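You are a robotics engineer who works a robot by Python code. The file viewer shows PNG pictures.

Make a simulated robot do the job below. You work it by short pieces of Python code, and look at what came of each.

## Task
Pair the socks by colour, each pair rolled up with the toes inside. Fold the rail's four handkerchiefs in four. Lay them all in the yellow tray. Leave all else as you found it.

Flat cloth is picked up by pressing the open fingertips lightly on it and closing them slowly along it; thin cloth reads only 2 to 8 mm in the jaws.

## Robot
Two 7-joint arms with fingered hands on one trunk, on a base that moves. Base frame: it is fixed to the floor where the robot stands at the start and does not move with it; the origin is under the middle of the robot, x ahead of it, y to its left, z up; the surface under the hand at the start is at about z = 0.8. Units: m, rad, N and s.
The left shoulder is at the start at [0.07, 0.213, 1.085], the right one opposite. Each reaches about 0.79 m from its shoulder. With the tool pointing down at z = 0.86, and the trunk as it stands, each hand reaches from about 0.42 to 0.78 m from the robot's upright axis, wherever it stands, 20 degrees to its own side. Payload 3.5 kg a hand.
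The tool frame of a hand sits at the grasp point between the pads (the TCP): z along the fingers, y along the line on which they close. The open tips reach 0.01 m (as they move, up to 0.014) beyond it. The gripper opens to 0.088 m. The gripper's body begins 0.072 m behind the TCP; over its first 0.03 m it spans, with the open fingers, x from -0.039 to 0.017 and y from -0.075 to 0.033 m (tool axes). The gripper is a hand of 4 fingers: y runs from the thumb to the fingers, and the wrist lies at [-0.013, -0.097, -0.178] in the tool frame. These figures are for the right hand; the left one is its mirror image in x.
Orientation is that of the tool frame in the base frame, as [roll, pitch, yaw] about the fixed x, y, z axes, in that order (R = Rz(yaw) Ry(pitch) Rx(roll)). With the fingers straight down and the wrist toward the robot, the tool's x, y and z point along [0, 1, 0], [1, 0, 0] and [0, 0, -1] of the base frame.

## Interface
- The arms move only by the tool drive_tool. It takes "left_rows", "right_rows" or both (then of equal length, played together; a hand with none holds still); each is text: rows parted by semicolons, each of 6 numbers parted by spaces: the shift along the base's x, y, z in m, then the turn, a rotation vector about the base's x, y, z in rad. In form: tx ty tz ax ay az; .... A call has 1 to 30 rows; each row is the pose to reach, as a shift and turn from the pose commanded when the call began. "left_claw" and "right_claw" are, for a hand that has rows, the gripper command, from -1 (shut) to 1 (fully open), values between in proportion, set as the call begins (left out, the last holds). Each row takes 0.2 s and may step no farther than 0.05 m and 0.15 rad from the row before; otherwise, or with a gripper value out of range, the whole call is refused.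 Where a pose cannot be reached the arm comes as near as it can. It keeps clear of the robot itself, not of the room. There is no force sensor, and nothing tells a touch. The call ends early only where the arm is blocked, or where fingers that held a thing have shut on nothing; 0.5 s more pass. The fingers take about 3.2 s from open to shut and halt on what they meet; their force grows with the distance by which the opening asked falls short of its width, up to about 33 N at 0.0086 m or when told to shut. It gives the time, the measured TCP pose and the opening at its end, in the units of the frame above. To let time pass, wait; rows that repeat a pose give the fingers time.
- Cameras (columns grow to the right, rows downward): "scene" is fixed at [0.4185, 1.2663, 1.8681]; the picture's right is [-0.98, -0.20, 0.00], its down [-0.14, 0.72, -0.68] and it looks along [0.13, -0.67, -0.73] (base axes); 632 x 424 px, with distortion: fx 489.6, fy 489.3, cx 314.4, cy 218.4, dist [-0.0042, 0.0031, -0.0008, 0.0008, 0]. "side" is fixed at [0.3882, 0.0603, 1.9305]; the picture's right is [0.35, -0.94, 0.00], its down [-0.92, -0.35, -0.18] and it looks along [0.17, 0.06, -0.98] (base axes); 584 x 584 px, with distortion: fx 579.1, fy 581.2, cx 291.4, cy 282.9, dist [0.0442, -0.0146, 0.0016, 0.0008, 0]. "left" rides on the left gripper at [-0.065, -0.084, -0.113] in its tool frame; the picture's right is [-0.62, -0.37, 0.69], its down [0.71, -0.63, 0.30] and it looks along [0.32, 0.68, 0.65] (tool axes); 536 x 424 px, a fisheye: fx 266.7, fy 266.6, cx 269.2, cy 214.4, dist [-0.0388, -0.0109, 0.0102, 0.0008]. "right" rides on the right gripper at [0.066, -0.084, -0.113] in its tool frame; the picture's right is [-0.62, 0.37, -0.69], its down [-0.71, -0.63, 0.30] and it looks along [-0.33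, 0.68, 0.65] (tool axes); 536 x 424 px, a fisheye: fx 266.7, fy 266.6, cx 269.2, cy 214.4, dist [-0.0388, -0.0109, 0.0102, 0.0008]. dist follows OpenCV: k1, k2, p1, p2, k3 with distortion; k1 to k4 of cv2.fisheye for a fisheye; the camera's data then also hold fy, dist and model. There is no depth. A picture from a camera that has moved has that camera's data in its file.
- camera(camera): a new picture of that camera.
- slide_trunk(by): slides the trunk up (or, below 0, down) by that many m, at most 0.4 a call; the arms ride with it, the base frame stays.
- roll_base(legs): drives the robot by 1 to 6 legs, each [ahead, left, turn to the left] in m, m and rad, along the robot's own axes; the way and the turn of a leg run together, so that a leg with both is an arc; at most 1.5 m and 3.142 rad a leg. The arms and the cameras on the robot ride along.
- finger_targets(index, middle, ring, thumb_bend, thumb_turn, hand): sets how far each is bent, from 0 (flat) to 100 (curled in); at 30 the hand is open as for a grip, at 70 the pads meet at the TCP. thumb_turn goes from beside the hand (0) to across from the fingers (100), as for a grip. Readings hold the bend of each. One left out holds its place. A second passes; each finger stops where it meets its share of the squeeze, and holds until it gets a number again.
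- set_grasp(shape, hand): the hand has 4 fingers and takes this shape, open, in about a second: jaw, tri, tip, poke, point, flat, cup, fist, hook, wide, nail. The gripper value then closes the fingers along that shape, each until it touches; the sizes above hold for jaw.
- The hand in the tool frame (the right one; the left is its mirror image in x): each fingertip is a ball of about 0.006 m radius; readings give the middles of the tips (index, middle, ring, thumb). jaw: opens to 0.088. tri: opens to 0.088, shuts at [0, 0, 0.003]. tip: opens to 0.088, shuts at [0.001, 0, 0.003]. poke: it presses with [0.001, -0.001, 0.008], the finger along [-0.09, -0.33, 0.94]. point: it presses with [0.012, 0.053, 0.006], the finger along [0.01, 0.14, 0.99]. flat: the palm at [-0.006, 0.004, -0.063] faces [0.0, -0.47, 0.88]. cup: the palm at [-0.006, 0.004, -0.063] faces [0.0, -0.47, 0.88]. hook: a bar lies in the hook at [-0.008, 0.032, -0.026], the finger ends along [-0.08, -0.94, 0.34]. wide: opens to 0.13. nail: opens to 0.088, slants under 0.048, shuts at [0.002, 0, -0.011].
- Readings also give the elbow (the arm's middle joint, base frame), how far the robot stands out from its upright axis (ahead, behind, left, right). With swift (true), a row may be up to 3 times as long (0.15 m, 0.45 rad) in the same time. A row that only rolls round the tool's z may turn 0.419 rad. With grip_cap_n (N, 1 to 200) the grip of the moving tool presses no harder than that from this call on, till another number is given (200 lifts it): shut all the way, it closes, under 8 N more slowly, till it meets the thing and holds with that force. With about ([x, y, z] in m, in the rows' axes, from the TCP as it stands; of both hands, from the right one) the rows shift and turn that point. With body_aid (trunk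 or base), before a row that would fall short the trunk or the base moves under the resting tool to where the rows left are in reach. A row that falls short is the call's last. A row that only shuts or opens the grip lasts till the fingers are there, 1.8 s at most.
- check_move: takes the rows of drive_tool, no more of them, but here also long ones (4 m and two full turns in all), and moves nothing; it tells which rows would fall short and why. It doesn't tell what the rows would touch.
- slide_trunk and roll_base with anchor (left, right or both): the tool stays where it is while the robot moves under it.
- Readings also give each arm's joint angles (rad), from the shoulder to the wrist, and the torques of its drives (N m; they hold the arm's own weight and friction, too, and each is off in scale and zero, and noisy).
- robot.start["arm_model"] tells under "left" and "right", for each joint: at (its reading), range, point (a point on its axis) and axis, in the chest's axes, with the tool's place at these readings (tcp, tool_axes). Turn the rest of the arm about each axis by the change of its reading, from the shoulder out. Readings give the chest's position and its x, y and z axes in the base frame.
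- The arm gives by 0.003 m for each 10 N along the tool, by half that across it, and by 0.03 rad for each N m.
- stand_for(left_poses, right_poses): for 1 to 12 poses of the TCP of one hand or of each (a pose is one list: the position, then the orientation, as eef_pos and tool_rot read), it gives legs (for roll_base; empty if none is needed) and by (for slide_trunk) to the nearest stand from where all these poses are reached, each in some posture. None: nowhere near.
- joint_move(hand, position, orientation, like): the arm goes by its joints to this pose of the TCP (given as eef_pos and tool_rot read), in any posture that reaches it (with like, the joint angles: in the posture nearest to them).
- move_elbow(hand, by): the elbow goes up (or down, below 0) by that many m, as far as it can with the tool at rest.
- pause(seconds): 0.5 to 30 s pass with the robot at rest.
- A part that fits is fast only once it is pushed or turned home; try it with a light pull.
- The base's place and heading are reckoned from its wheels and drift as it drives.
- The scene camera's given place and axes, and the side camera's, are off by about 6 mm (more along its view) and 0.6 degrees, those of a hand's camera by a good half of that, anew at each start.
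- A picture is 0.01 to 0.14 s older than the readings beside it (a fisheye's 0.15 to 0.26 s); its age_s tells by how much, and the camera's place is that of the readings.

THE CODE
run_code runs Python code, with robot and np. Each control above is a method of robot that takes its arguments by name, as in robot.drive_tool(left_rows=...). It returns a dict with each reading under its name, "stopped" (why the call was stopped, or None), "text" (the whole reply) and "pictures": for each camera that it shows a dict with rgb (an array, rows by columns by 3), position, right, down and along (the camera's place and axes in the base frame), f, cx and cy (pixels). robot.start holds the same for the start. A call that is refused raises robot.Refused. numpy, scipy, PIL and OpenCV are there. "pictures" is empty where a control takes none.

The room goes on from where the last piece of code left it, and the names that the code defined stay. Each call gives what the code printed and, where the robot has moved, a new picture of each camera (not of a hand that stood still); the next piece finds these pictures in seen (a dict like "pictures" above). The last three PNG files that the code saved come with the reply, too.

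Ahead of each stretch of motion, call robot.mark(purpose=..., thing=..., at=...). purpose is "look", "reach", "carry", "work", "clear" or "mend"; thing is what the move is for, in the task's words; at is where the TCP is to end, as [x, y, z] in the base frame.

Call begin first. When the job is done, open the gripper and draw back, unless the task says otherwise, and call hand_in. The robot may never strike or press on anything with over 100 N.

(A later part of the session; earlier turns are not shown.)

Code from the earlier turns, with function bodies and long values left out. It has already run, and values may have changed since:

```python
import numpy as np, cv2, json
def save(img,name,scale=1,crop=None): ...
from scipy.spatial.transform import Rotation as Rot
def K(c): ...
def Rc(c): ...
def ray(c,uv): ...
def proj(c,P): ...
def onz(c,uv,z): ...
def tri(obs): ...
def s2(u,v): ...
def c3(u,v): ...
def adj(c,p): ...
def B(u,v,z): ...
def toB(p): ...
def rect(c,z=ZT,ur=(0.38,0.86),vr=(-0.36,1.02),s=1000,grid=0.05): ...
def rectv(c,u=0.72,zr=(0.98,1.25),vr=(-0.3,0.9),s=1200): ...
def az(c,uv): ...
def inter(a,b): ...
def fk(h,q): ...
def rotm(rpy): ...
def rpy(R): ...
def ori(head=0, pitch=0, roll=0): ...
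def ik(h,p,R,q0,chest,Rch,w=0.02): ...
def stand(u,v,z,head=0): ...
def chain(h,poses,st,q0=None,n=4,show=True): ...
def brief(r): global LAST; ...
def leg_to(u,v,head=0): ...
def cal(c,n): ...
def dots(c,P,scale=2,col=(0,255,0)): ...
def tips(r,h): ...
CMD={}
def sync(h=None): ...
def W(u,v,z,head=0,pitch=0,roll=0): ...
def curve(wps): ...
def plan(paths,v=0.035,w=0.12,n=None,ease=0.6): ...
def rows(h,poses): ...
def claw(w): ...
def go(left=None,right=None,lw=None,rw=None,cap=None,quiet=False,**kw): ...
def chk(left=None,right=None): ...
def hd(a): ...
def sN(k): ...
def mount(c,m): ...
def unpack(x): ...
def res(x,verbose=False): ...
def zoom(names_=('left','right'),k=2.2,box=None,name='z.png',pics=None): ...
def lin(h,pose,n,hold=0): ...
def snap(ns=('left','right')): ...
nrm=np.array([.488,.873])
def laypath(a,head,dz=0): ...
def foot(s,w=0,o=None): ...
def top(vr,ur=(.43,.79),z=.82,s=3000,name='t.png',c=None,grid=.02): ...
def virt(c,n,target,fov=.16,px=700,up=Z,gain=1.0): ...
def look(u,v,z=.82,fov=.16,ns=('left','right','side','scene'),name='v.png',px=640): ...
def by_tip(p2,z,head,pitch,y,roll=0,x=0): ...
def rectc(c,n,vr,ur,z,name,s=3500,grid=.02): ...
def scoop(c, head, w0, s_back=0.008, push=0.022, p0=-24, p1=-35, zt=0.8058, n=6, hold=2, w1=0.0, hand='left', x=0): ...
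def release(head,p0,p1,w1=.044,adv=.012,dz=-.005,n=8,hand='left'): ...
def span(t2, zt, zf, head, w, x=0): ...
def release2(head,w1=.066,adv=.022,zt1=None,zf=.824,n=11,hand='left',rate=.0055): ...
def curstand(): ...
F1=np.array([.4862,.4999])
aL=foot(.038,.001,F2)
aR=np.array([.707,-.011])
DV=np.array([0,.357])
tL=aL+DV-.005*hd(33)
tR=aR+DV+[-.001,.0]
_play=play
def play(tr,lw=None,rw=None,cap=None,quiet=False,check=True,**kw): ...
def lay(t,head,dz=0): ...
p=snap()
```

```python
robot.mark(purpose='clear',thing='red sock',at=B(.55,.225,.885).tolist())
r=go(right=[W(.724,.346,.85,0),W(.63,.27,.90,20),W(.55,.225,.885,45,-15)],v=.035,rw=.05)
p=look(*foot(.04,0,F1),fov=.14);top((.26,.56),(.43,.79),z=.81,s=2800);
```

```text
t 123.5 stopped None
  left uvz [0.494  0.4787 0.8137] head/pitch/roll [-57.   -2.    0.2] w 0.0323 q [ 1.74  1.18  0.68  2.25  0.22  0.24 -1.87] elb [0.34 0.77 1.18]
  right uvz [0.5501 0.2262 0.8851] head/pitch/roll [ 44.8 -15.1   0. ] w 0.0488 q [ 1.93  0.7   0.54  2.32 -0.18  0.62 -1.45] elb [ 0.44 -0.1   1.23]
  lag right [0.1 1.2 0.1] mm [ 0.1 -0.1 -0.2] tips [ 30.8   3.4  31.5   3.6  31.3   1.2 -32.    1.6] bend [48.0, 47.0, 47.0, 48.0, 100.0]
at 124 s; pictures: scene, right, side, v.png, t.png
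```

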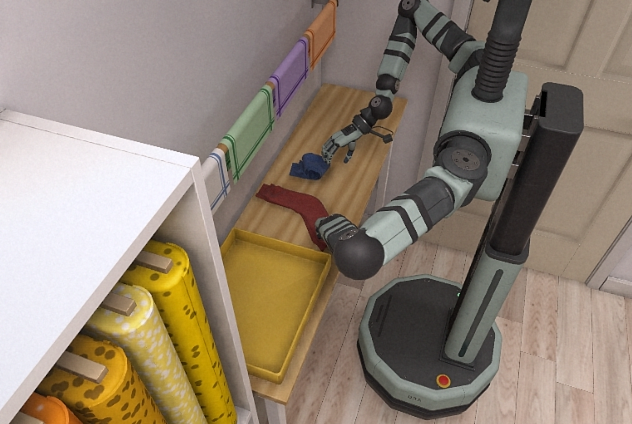

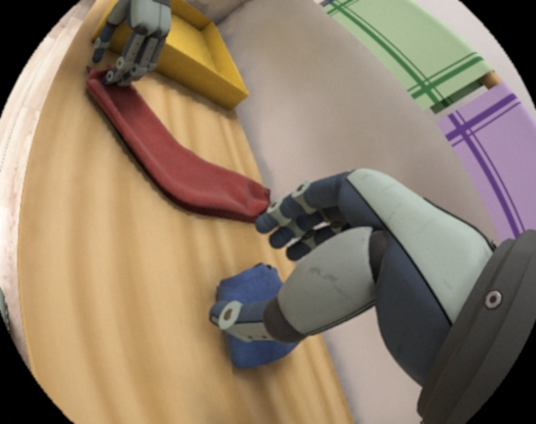

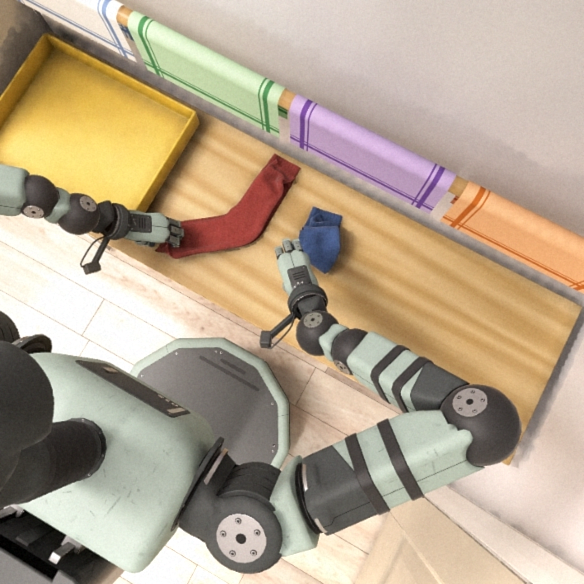

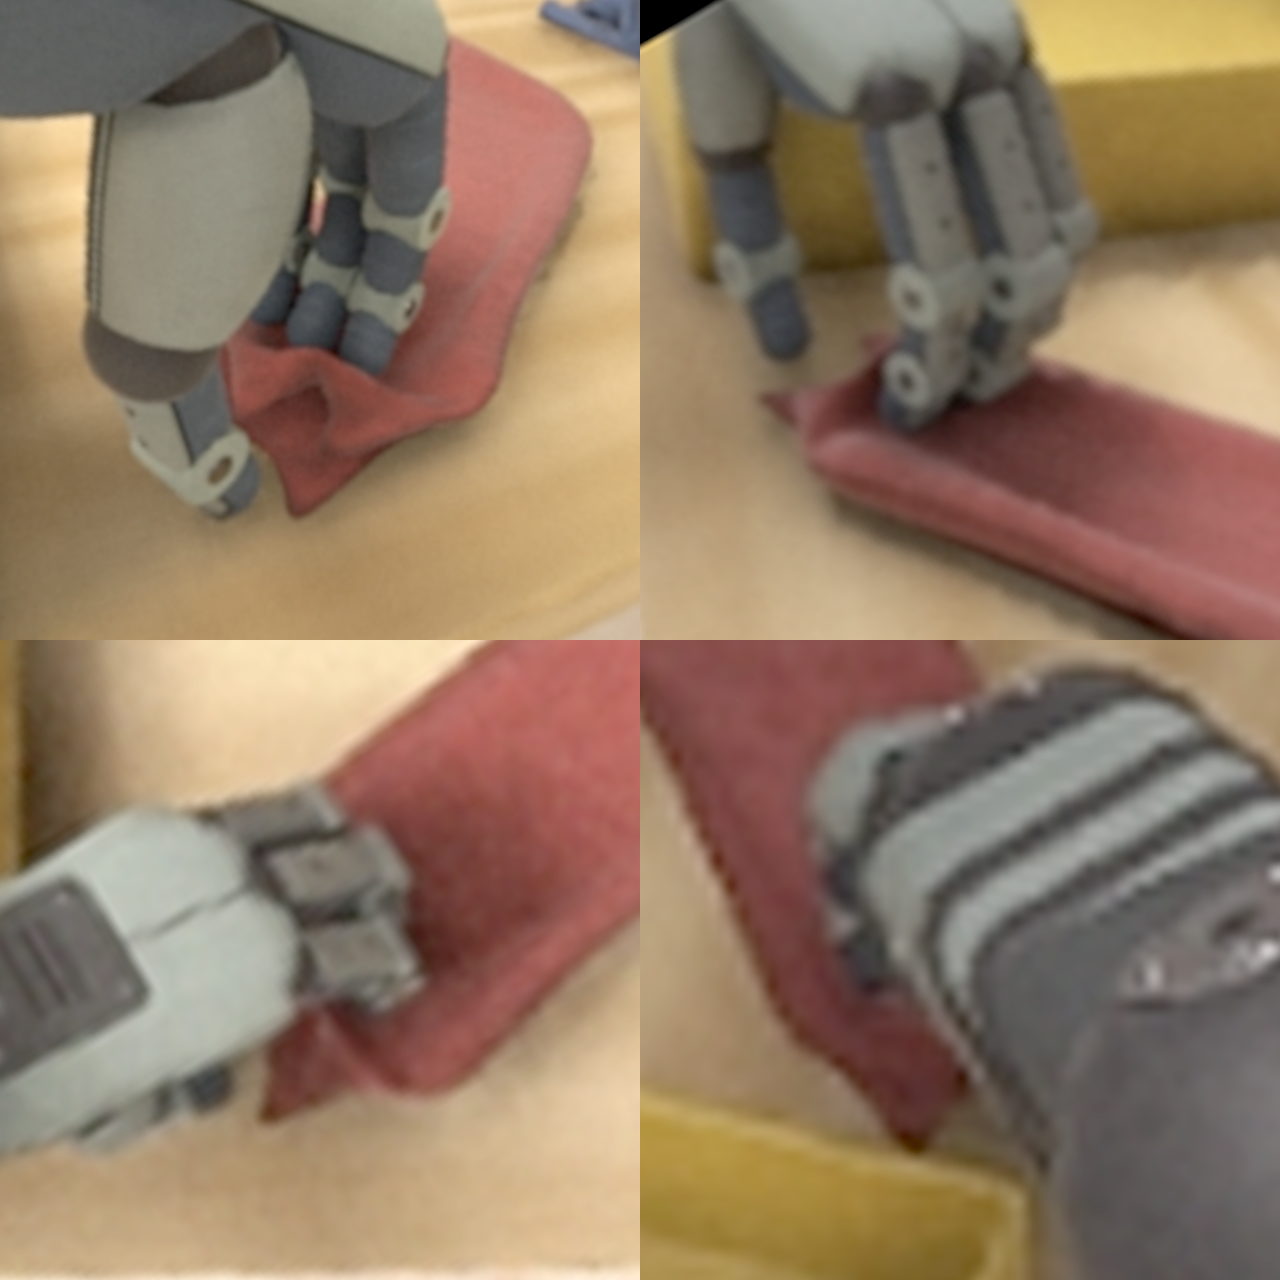

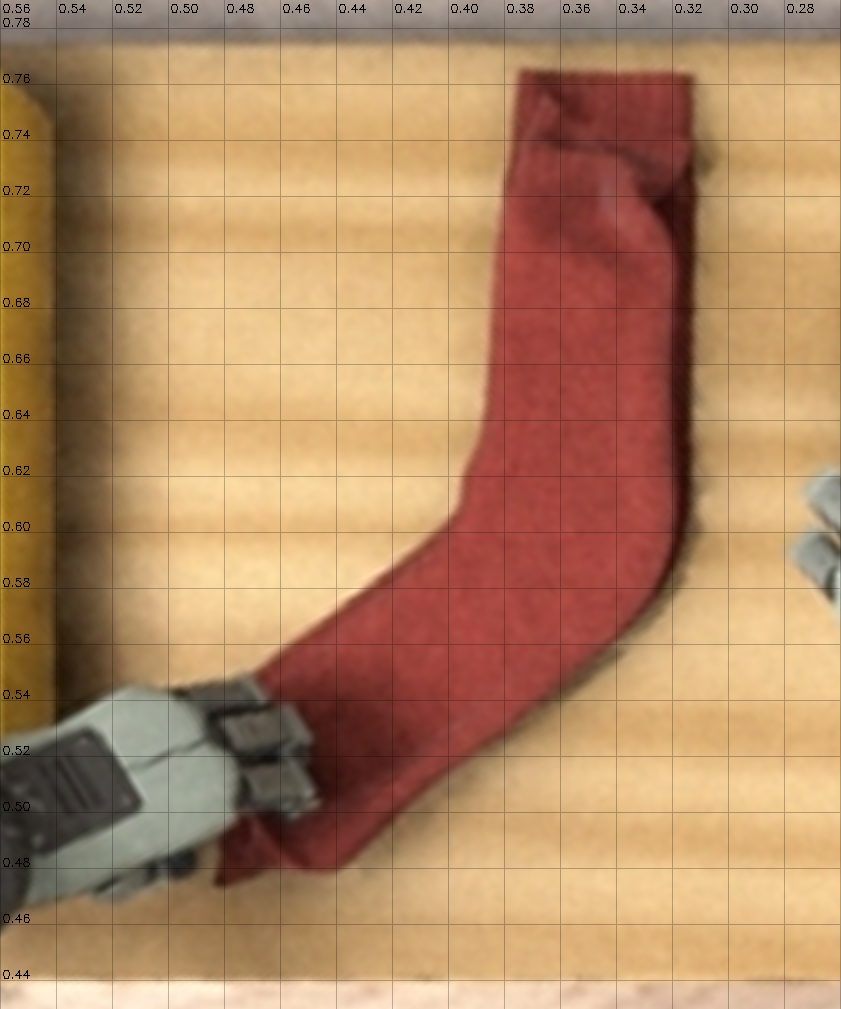

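```python
F1=np.array([.487,.4925]);H=-54
def ft(s,w=0): return F1+s*hd(H)+w*hd(H+90)
robot.mark(purpose='work',thing='red socks, roll from the toes',at=B(*ft(.10),.835).tolist())
r=go(left=[W(*ft(.020,-.001),.819,H,-4),W(*ft(.025,-.001),.8098,H,-5)],v=.008)
r=play({'left':lin('left',W(*ft(.039,-.001),.8100,H,-8),6,2)},lw=0)
look(*ft(.04),fov=.12,ns=('left','right'),name='a.png');
r=go(left=[W(*ft(.047,0),.832,H,4),W(*ft(.070,0),.848,H,22)],v=.012)
look(*ft(.07),.83,fov=.14,ns=('left','right'));
```

```text
t 124.8 stopped None
  left uvz [0.5003 0.4707 0.812 ] head/pitch/roll [-53.9  -4.9   0.1] w 0.0331 q [ 1.69  1.17  0.69  2.24  0.13  0.28 -1.88] elb [0.34 0.77 1.17]
  right uvz [0.5497 0.2258 0.885 ] head/pitch/roll [ 44.8 -15.   -0.1] w 0.0488 q [ 1.92  0.7   0.53  2.32 -0.18  0.62 -1.45] elb [ 0.44 -0.1   1.23]
  lag left [-0.6 -1.   2.2] mm [ 0.1 -0.   0.1] tips [ 21.7   2.5  20.3   3.   22.1   0.3 -22.9   3. ] bend [56.0, 56.0, 56.0, 55.0, 100.0]
t 126.9 stopped None
  left uvz [0.5095 0.4577 0.813 ] head/pitch/roll [-53.9  -8.4   0.3] w 0.0 q [ 1.65  1.15  0.7   2.22  0.04  0.27 -1.91] elb [0.35 0.77 1.16]
  right uvz [0.5499 0.2251 0.8849] head/pitch/roll [ 44.8 -15.   -0. ] w 0.0488 q [ 1.93  0.7   0.53  2.32 -0.18  0.62 -1.45] elb [ 0.44 -0.1   1.23]
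  lag left [ 0.4 -2.7  3. ] mm [-0.1 -0.5  0.1] tips [  2.4   3.9   1.6   3.9  -2.1   0.4 -10.6   3.7] bend [70.0, 71.0, 72.0, 70.0, 100.0]
t 129.6 stopped None
  left uvz [0.5276 0.4356 0.8473] head/pitch/roll [-53.8  21.9   0.2] w 0.0 q [ 1.92  0.59  0.84  2.1   0.74  0.12 -1.12] elb [0.46 0.65 1.24]
  right uvz [0.5503 0.2251 0.8846] head/pitch/roll [ 44.8 -15.   -0. ] w 0.0488 q [ 1.93  0.71  0.53  2.32 -0.18  0.62 -1.45] elb [ 0.44 -0.1   1.23]
  lag left [-0.6 -0.3 -0.7] mm [ 0.1 -0.2  0.2] tips [ 1.7  3.4  1.6  3.6 -2.1  0.4 -6.9  3.5] bend [70.0, 71.0, 72.0, 70.0, 100.0]
at 130 s; pictures: scene, left, side, a.png, v.png
```

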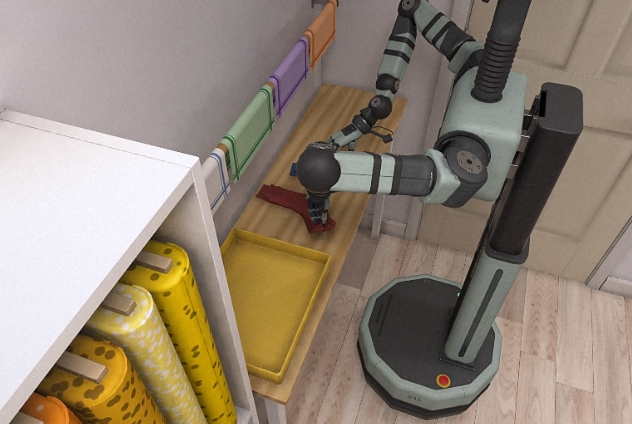

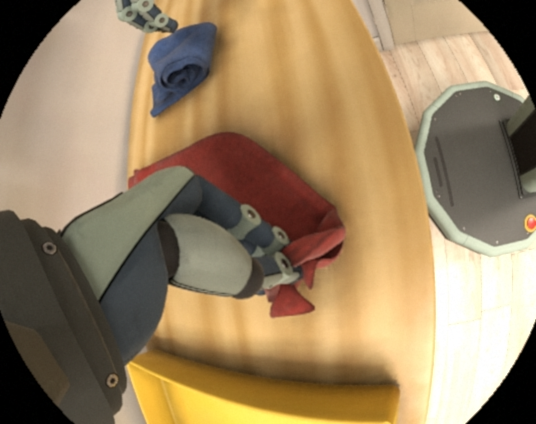

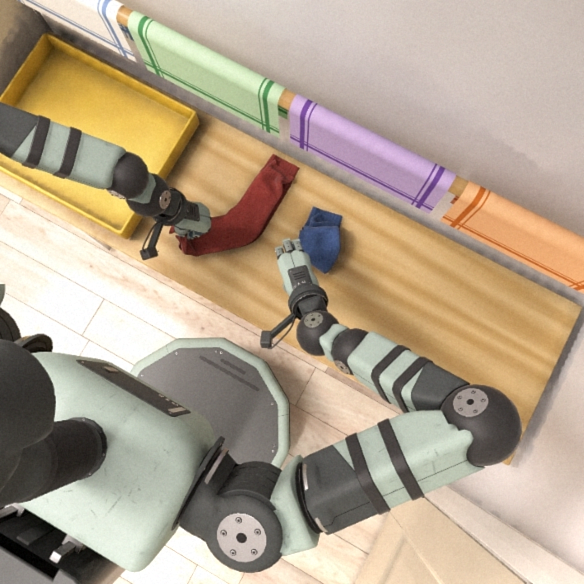

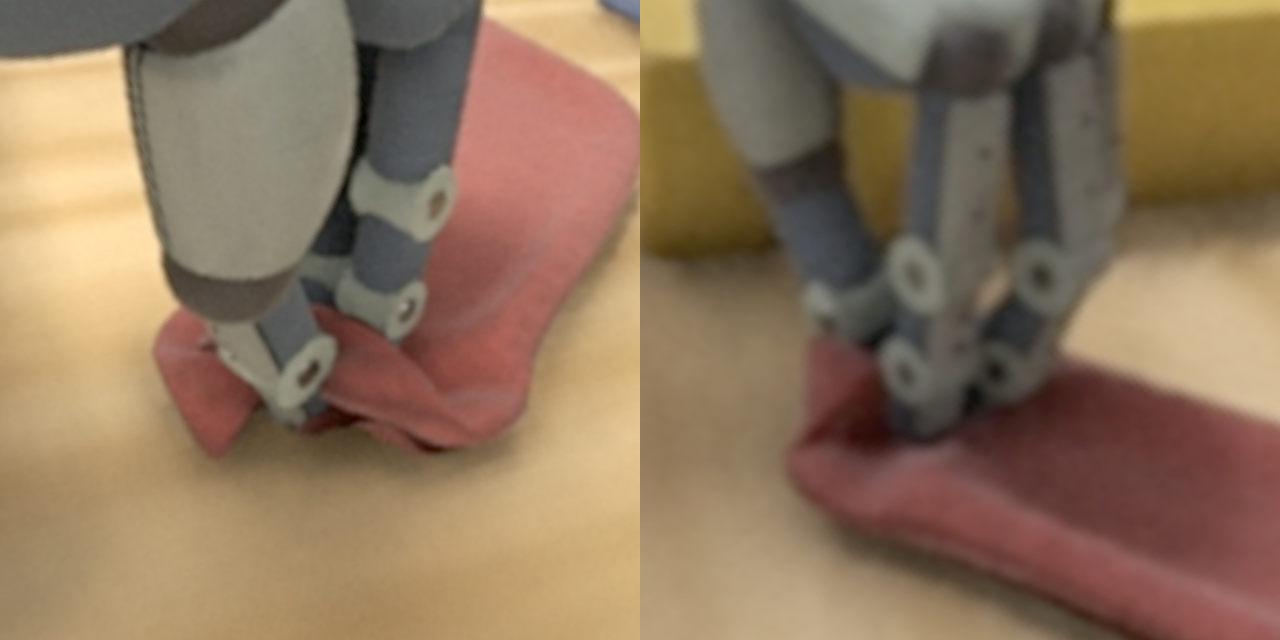

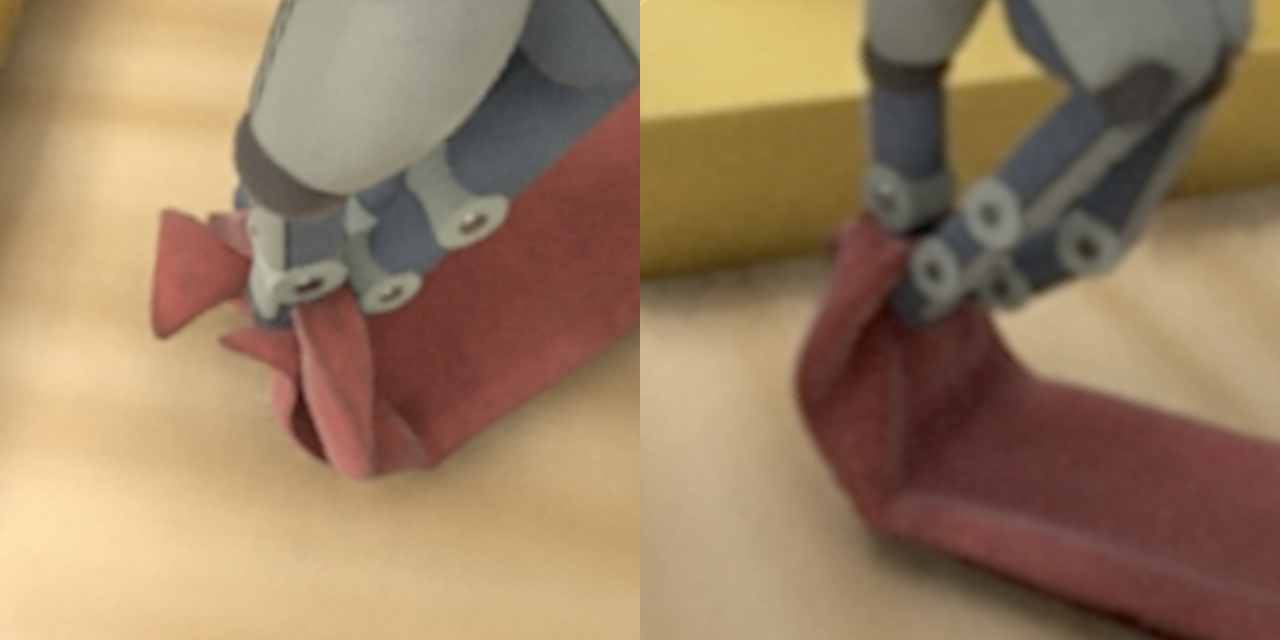

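```python
r=go(left=[W(*ft(.092,0),.844,H,34),W(*ft(.110,0),.826,H,44)],v=.011)
look(*ft(.095),.82,fov=.14);
```

```text
t 131.4 stopped None
  left uvz [0.5511 0.4027 0.8249] head/pitch/roll [-54.1  44.2  -0.2] w 0.0 q [ 1.82  0.11  0.83  1.6   0.96 -0.29 -1.06] elb [0.5  0.52 1.23]
  right uvz [0.5502 0.2248 0.8847] head/pitch/roll [ 44.8 -15.   -0. ] w 0.0488 q [ 1.93  0.71  0.53  2.33 -0.18  0.62 -1.45] elb [ 0.44 -0.1   1.23]
  lag left [-0.6 -0.8 -1.1] mm [ 0.   0.3 -0.1] tips [ 1.7  3.4  1.6  3.6 -2.1  0.4 -6.9  3.5] bend [70.0, 71.0, 72.0, 70.0, 100.0]
at 132 s; pictures: scene, left, side, v.png
```

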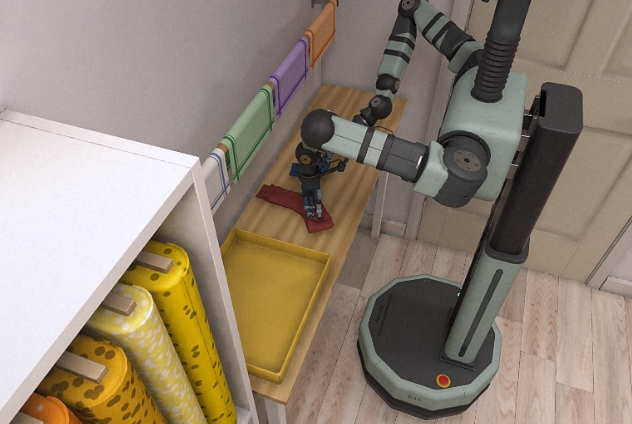

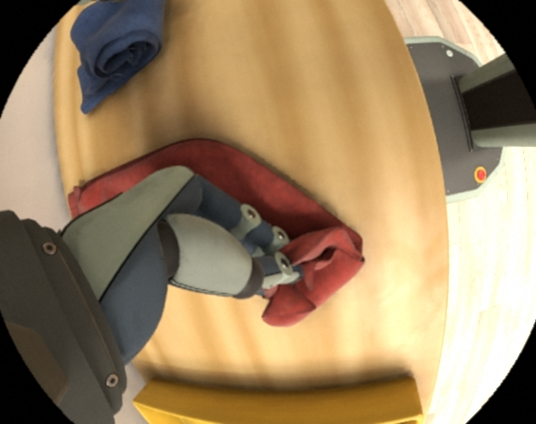

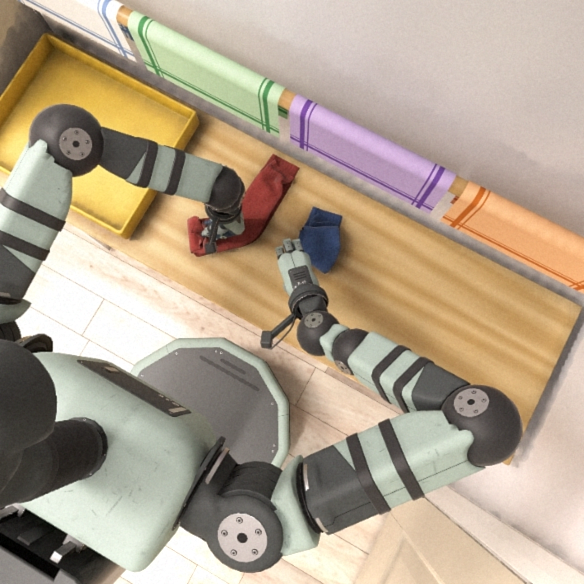

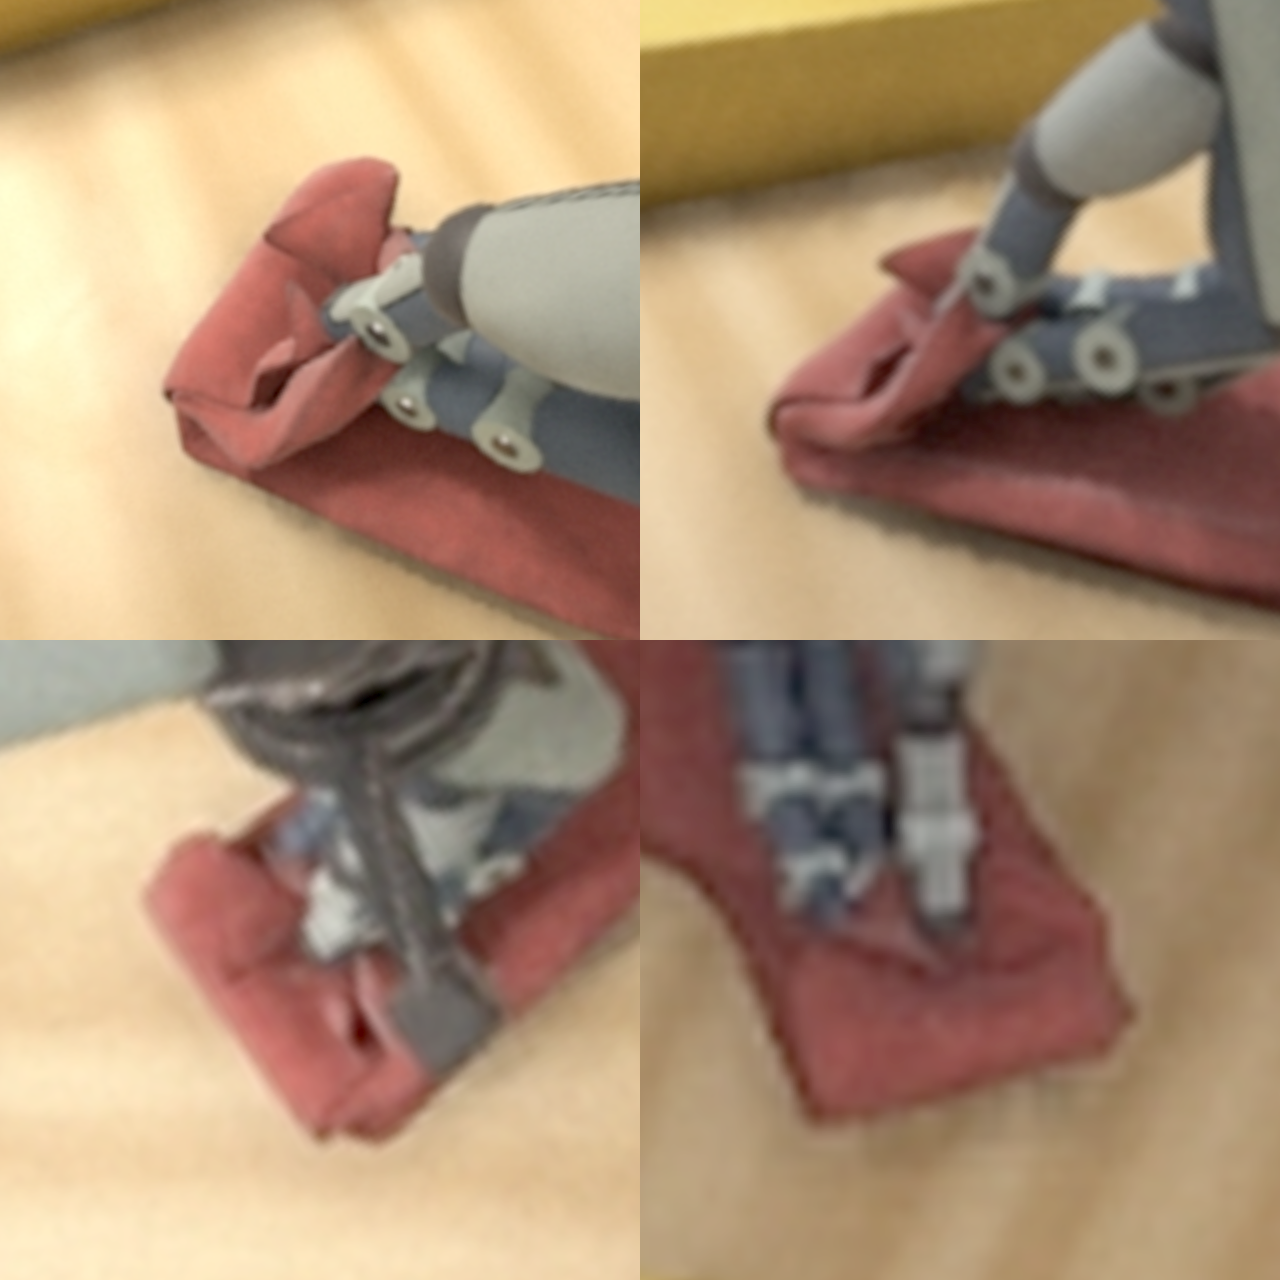

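```python
r=play({'left':release(H,44,-12,w1=.034,adv=.002,dz=-.007,n=7)},lw=.034)
print(toB(tips(r,'left')))
look(*ft(.095),.82,fov=.14);
```

```text
t 137.4 stopped None
  left uvz [0.5613 0.3901 0.8288] head/pitch/roll [-53.8 -11.9   0.1] w 0.0342 q [ 1.62  0.88  0.8   2.11 -0.    0.34 -1.72] elb [0.41 0.72 1.17]
  right uvz [0.5505 0.2251 0.8847] head/pitch/roll [ 44.8 -15.   -0. ] w 0.0488 q [ 1.92  0.7   0.53  2.32 -0.18  0.62 -1.46] elb [ 0.44 -0.1   1.23]
  lag left [-0.2  0.2 -1.1] mm [ 0.2 -0.   0.2] tips [ 22.3   3.9  23.2   3.4  22.8   0.9 -24.1   2.6] bend [54.0, 54.0, 54.0, 53.0, 100.0]
[[0.5708 0.369  0.8296]
 [0.5826 0.3766 0.8303]
 [0.5933 0.3856 0.8327]
 [0.5477 0.4086 0.8213]]
at 137 s; pictures: scene, left, side, v.png
```

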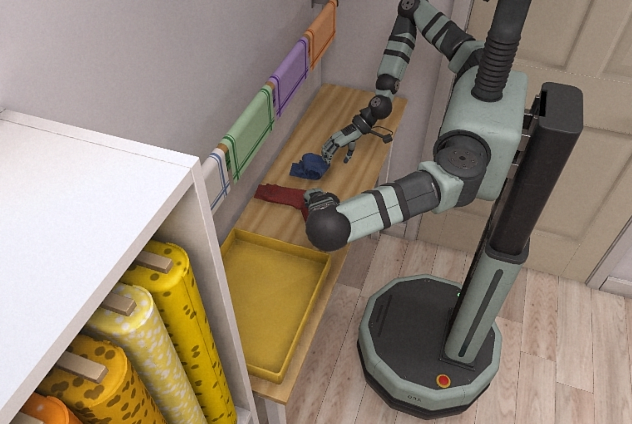

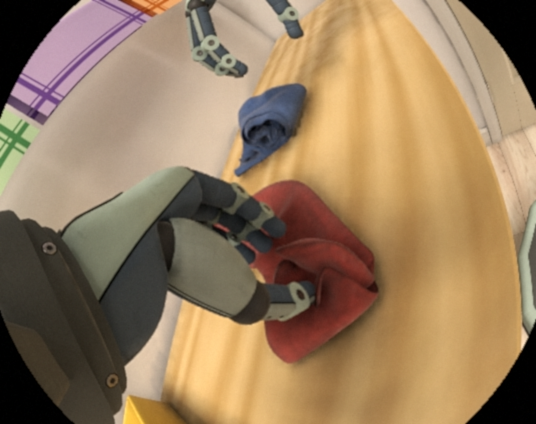

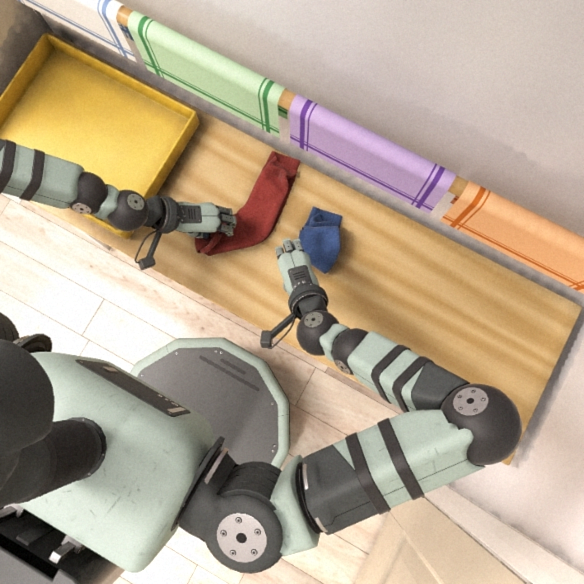

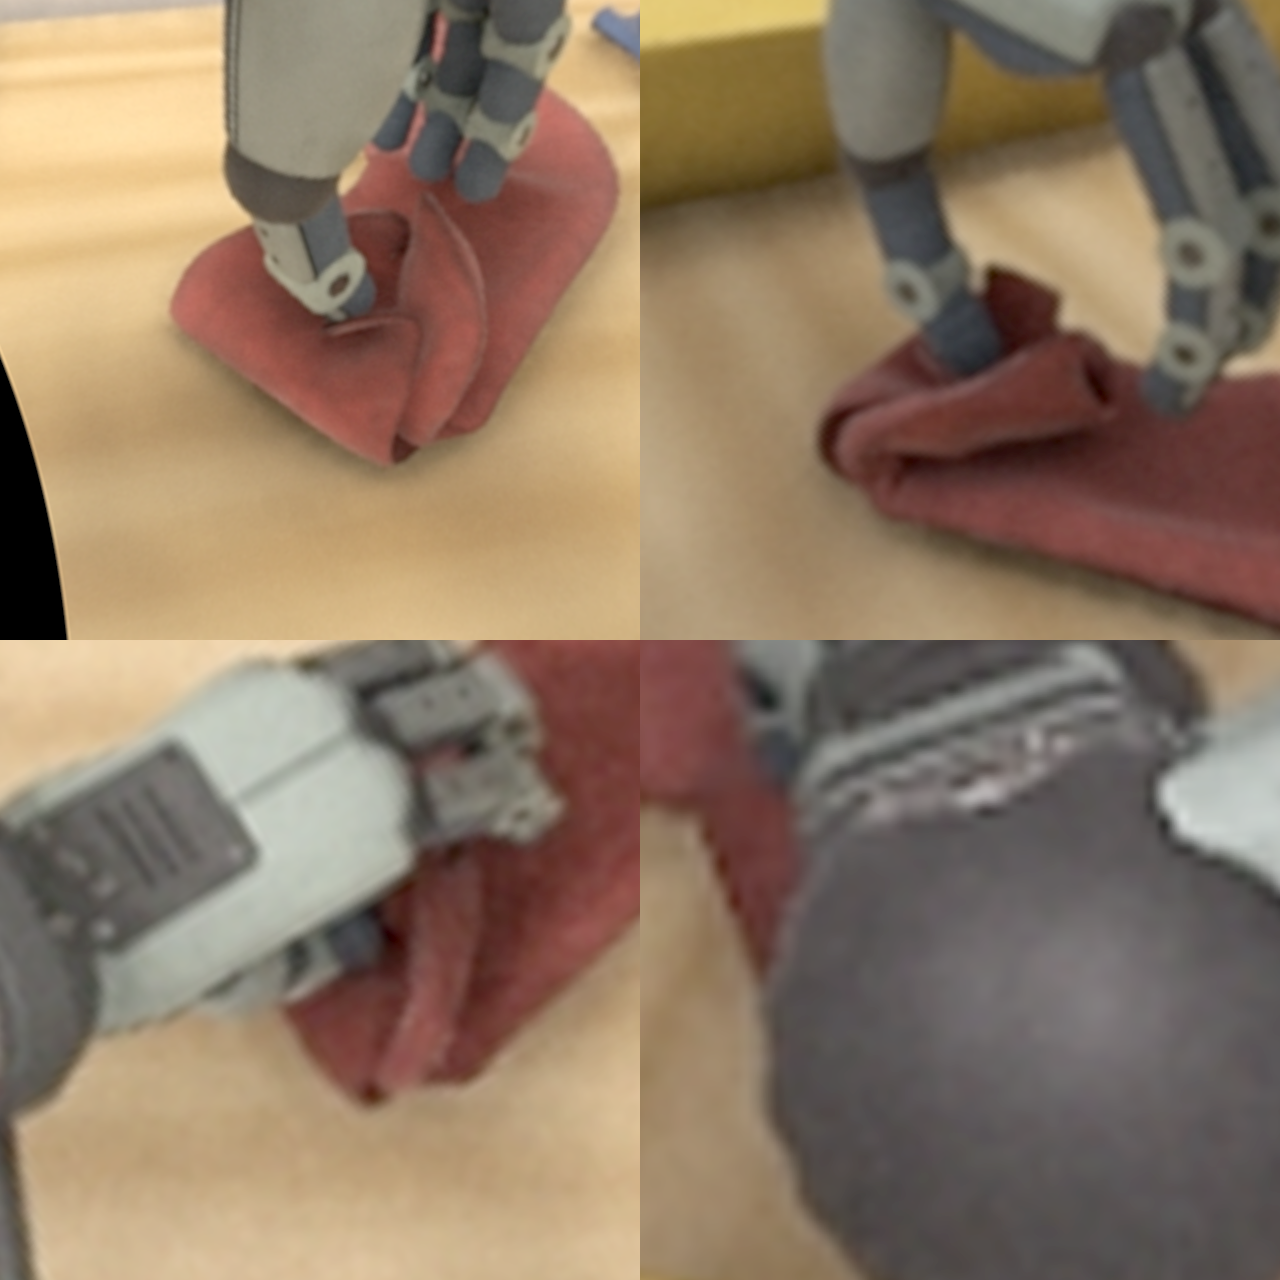

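```python
a,tr=scoop(ft(.078,.001),-51,.032,s_back=.009,push=.025,p0=-22,p1=-33,zt=.8072,n=6)
r=go(left=[by_tip(ft(.100,.001),.835,H,-9,-.023),by_tip(ft(.074,.001),.833,-52,-9,-.023),a],v=.011,w=.07,lw=.032)
look(*ft(.095),.82,fov=.14);
```

```text
t 140.1 stopped None
  left uvz [0.5401 0.4225 0.8187] head/pitch/roll [-51.2 -21.8   0.1] w 0.032 q [ 1.45  1.07  0.74  2.14 -0.33  0.23 -2.02] elb [0.36 0.76 1.14]
  right uvz [0.55   0.2256 0.8847] head/pitch/roll [ 44.8 -15.   -0. ] w 0.0488 q [ 1.92  0.7   0.53  2.32 -0.18  0.62 -1.45] elb [ 0.44 -0.1   1.23]
  lag left [-0.4  0.9  0.3] mm [ 0.2  0.  -0.2] tips [ 22.    3.1  22.3   3.9  22.2   1.2 -22.3   2.3] bend [55.0, 55.0, 55.0, 55.0, 100.0]
at 140 s; pictures: scene, left, side, v.png
```

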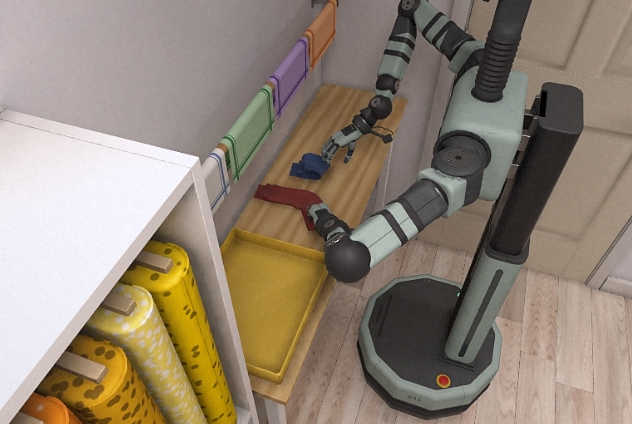

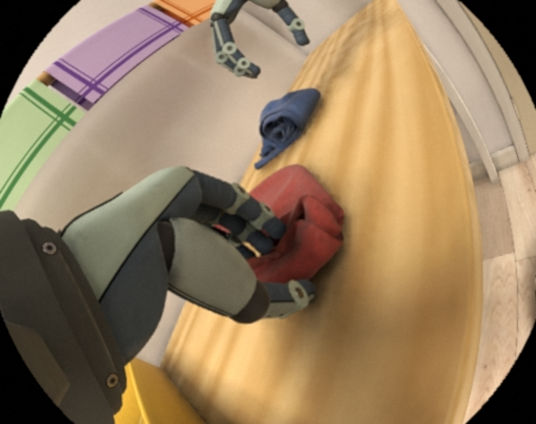

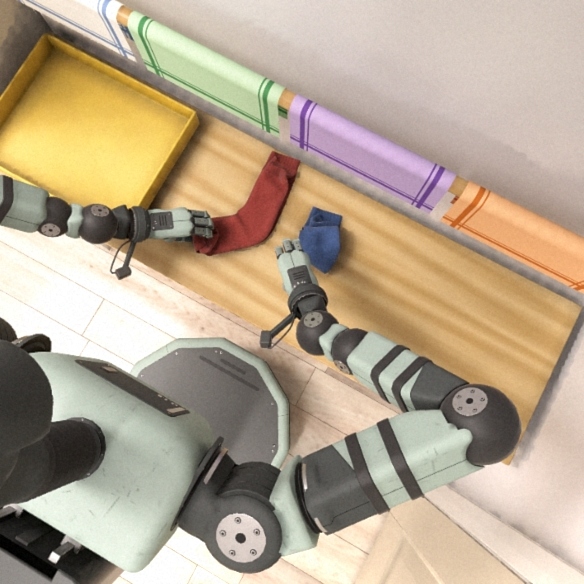

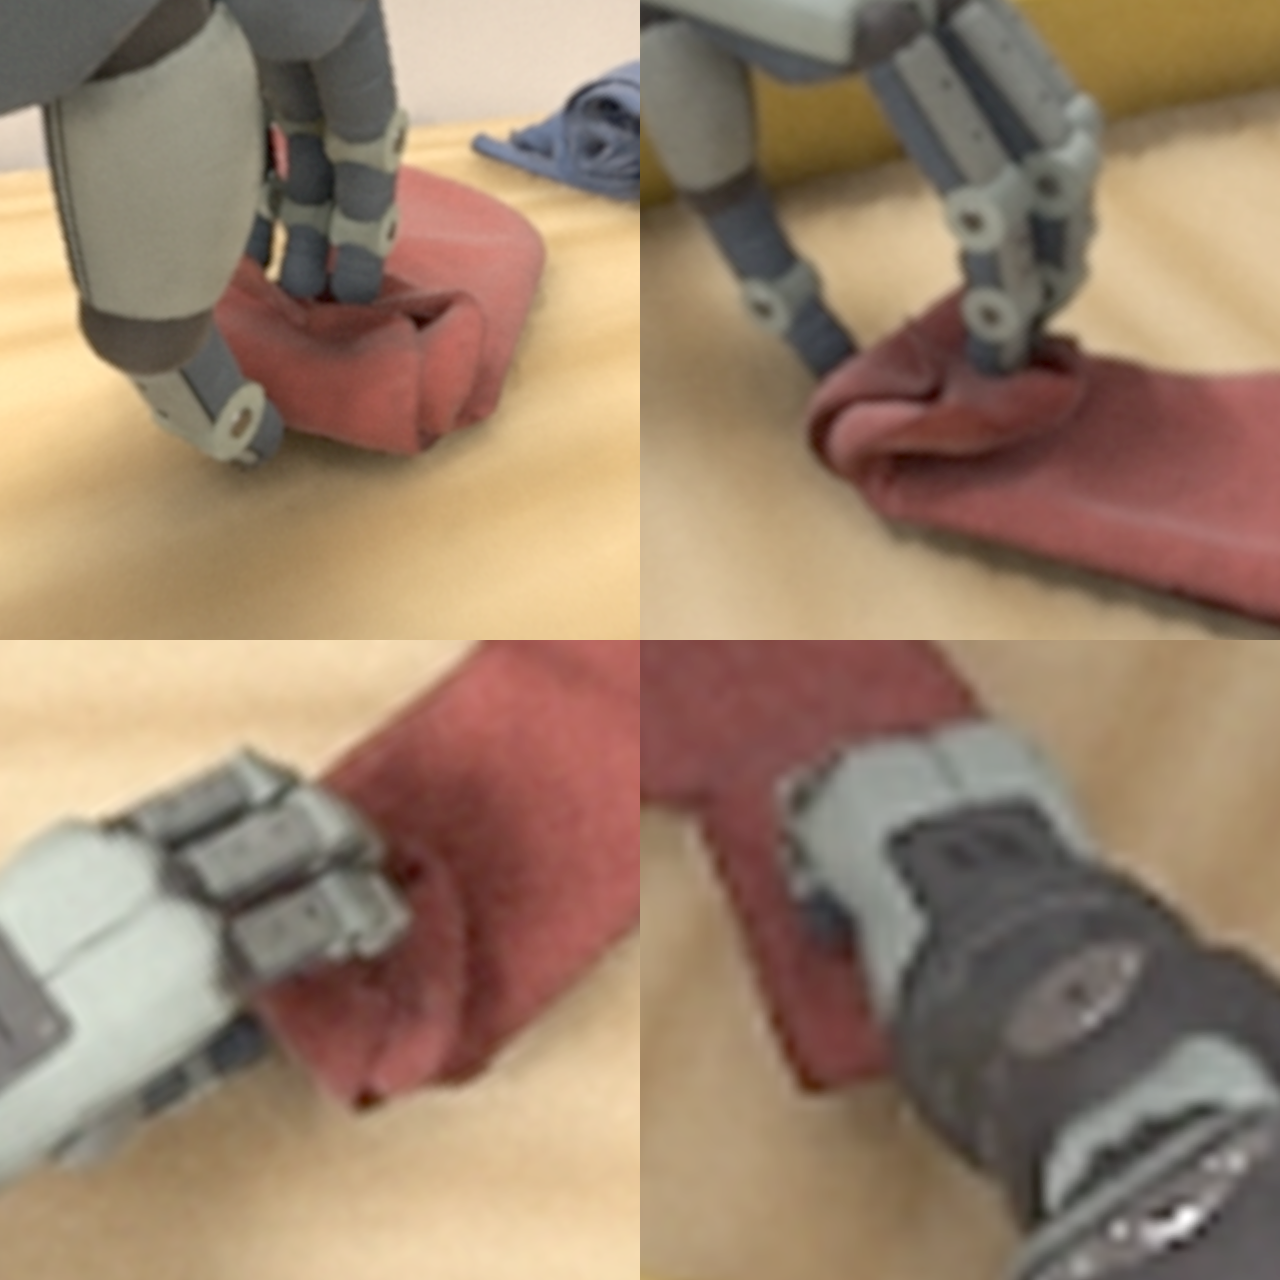

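```python
r=play({'left':tr},lw=0,quiet=True)
r=go(left=[W(*ft(.106,.001),.838,-50,-14),W(*ft(.128,.002),.853,-48,14),W(*ft(.152,.003),.838,-44,46)],v=.012)
look(*ft(.14),.825,fov=.14);
```

```text
t 146.1 stopped None
  left uvz [0.5785 0.3708 0.8375] head/pitch/roll [-44.2  46.1   0.3] w 0.0 q [ 1.8  -0.03  0.82  1.36  1.01 -0.46 -0.97] elb [0.5  0.48 1.22]
  right uvz [0.55   0.2244 0.8846] head/pitch/roll [ 44.8 -15.   -0. ] w 0.0488 q [ 1.92  0.71  0.53  2.32 -0.18  0.62 -1.45] elb [ 0.44 -0.1   1.23]
  lag left [-0.2 -0.5 -0.5] mm [ 0.3 -0.1 -0.2] tips [ 4.1  4.   0.   4.2 -1.4 -0.1 -8.4  3.2] bend [67.0, 71.0, 72.0, 71.0, 100.0]
at 146 s; pictures: scene, left, side, v.png
```

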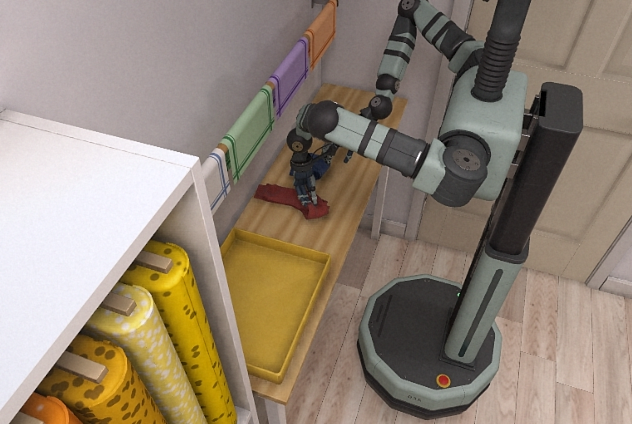

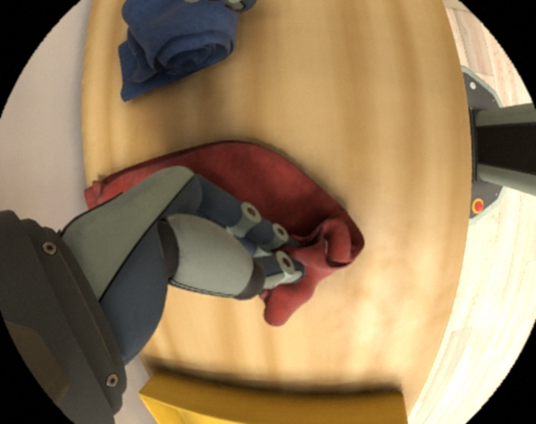

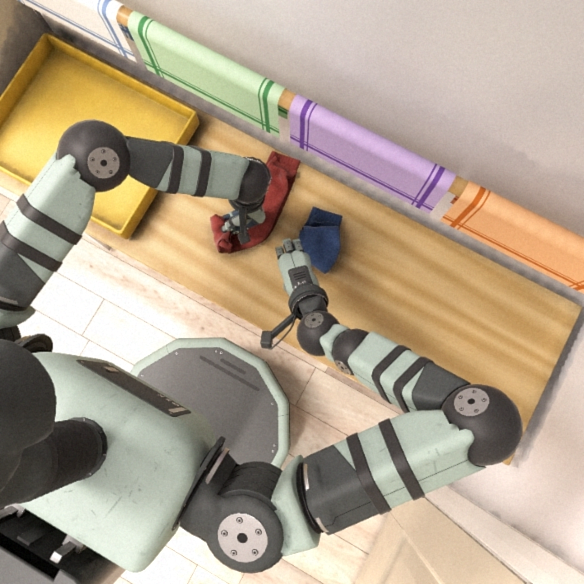

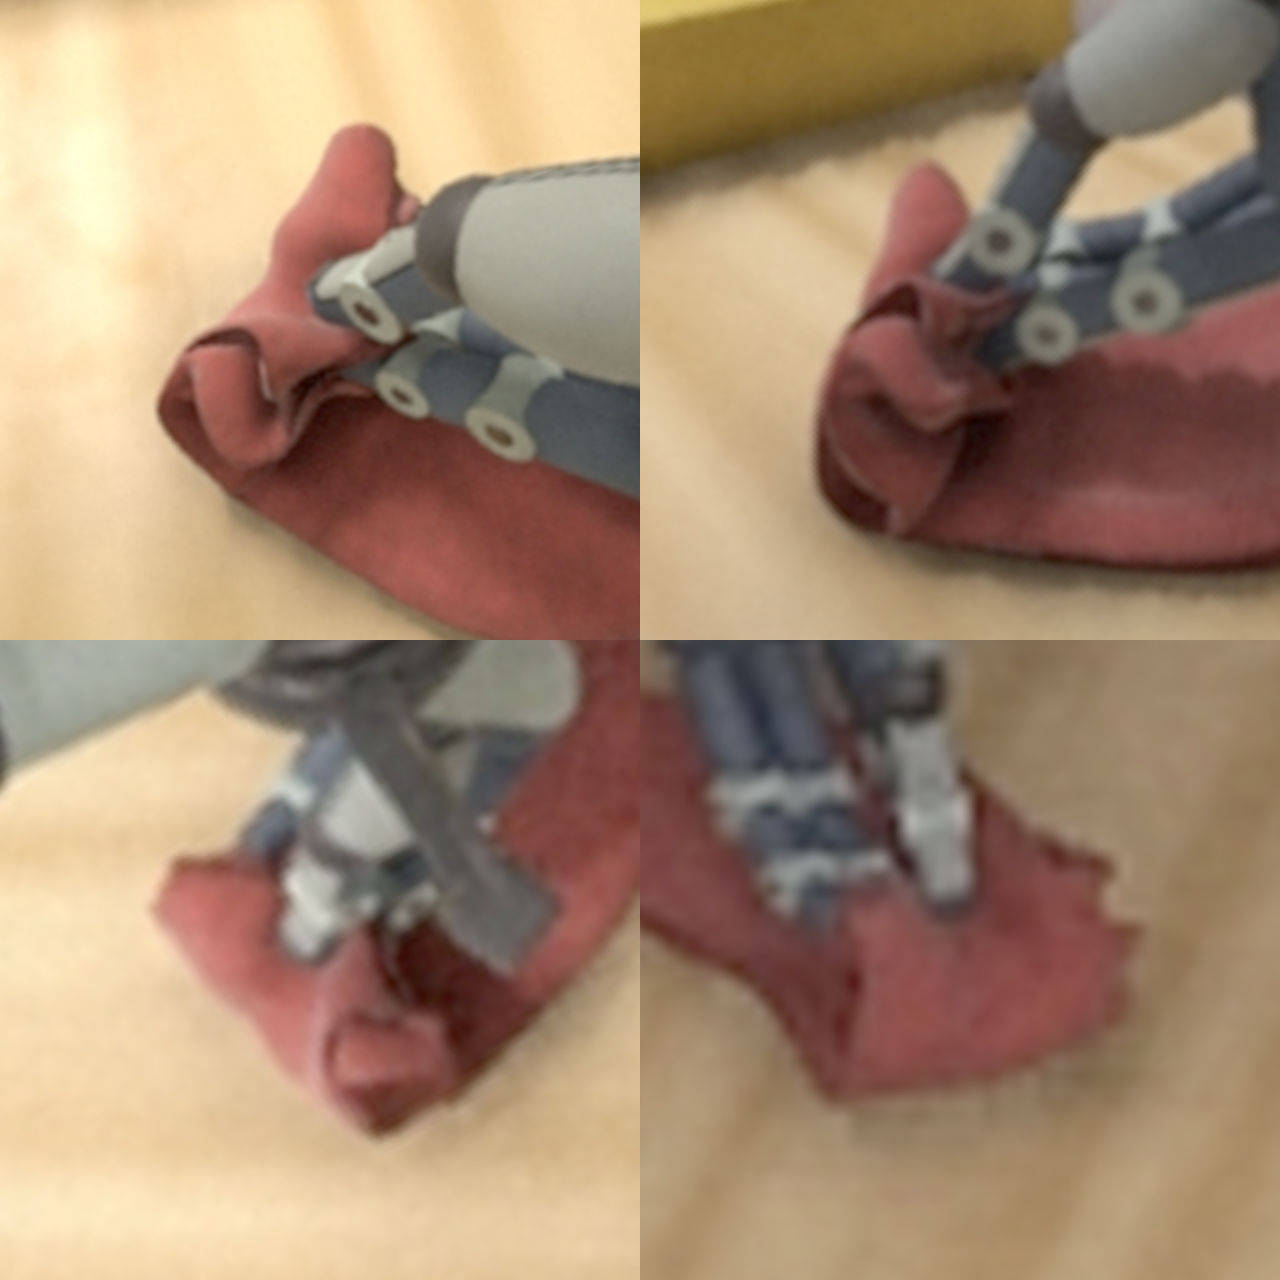

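```python
r=go(left=[W(*ft(.163,.004),.831,-42,48)],v=.008,quiet=True)
r=play({'left':release(-42,48,-10,w1=.04,adv=.004,dz=-.003,n=8)},lw=.04)
print(toB(tips(r,'left')))
look(*ft(.15),.825,fov=.14);
```

```text
t 149.1 stopped None
  left uvz [0.6021 0.3486 0.8384] head/pitch/roll [-42.  -10.1   0.2] w 0.0403 q [ 1.67  0.64  0.86  2.04  0.13  0.56 -1.33] elb [0.46 0.67 1.18]
  right uvz [0.5501 0.2249 0.8846] head/pitch/roll [ 44.8 -15.   -0. ] w 0.0488 q [ 1.93  0.7   0.53  2.32 -0.18  0.62 -1.45] elb [ 0.44 -0.1   1.23]
  lag left [-0.6  0.6 -0.7] mm [ 0.  -0.2  0. ] tips [ 25.4   3.4  26.1   3.9  26.7   0.  -27.5   1.8] bend [52.0, 52.0, 52.0, 51.0, 100.0]
[[0.6178 0.3278 0.8395]
 [0.6282 0.3382 0.8392]
 [0.6374 0.3486 0.8432]
 [0.5821 0.3664 0.8318]]
at 149 s; pictures: scene, left, side, v.png
```

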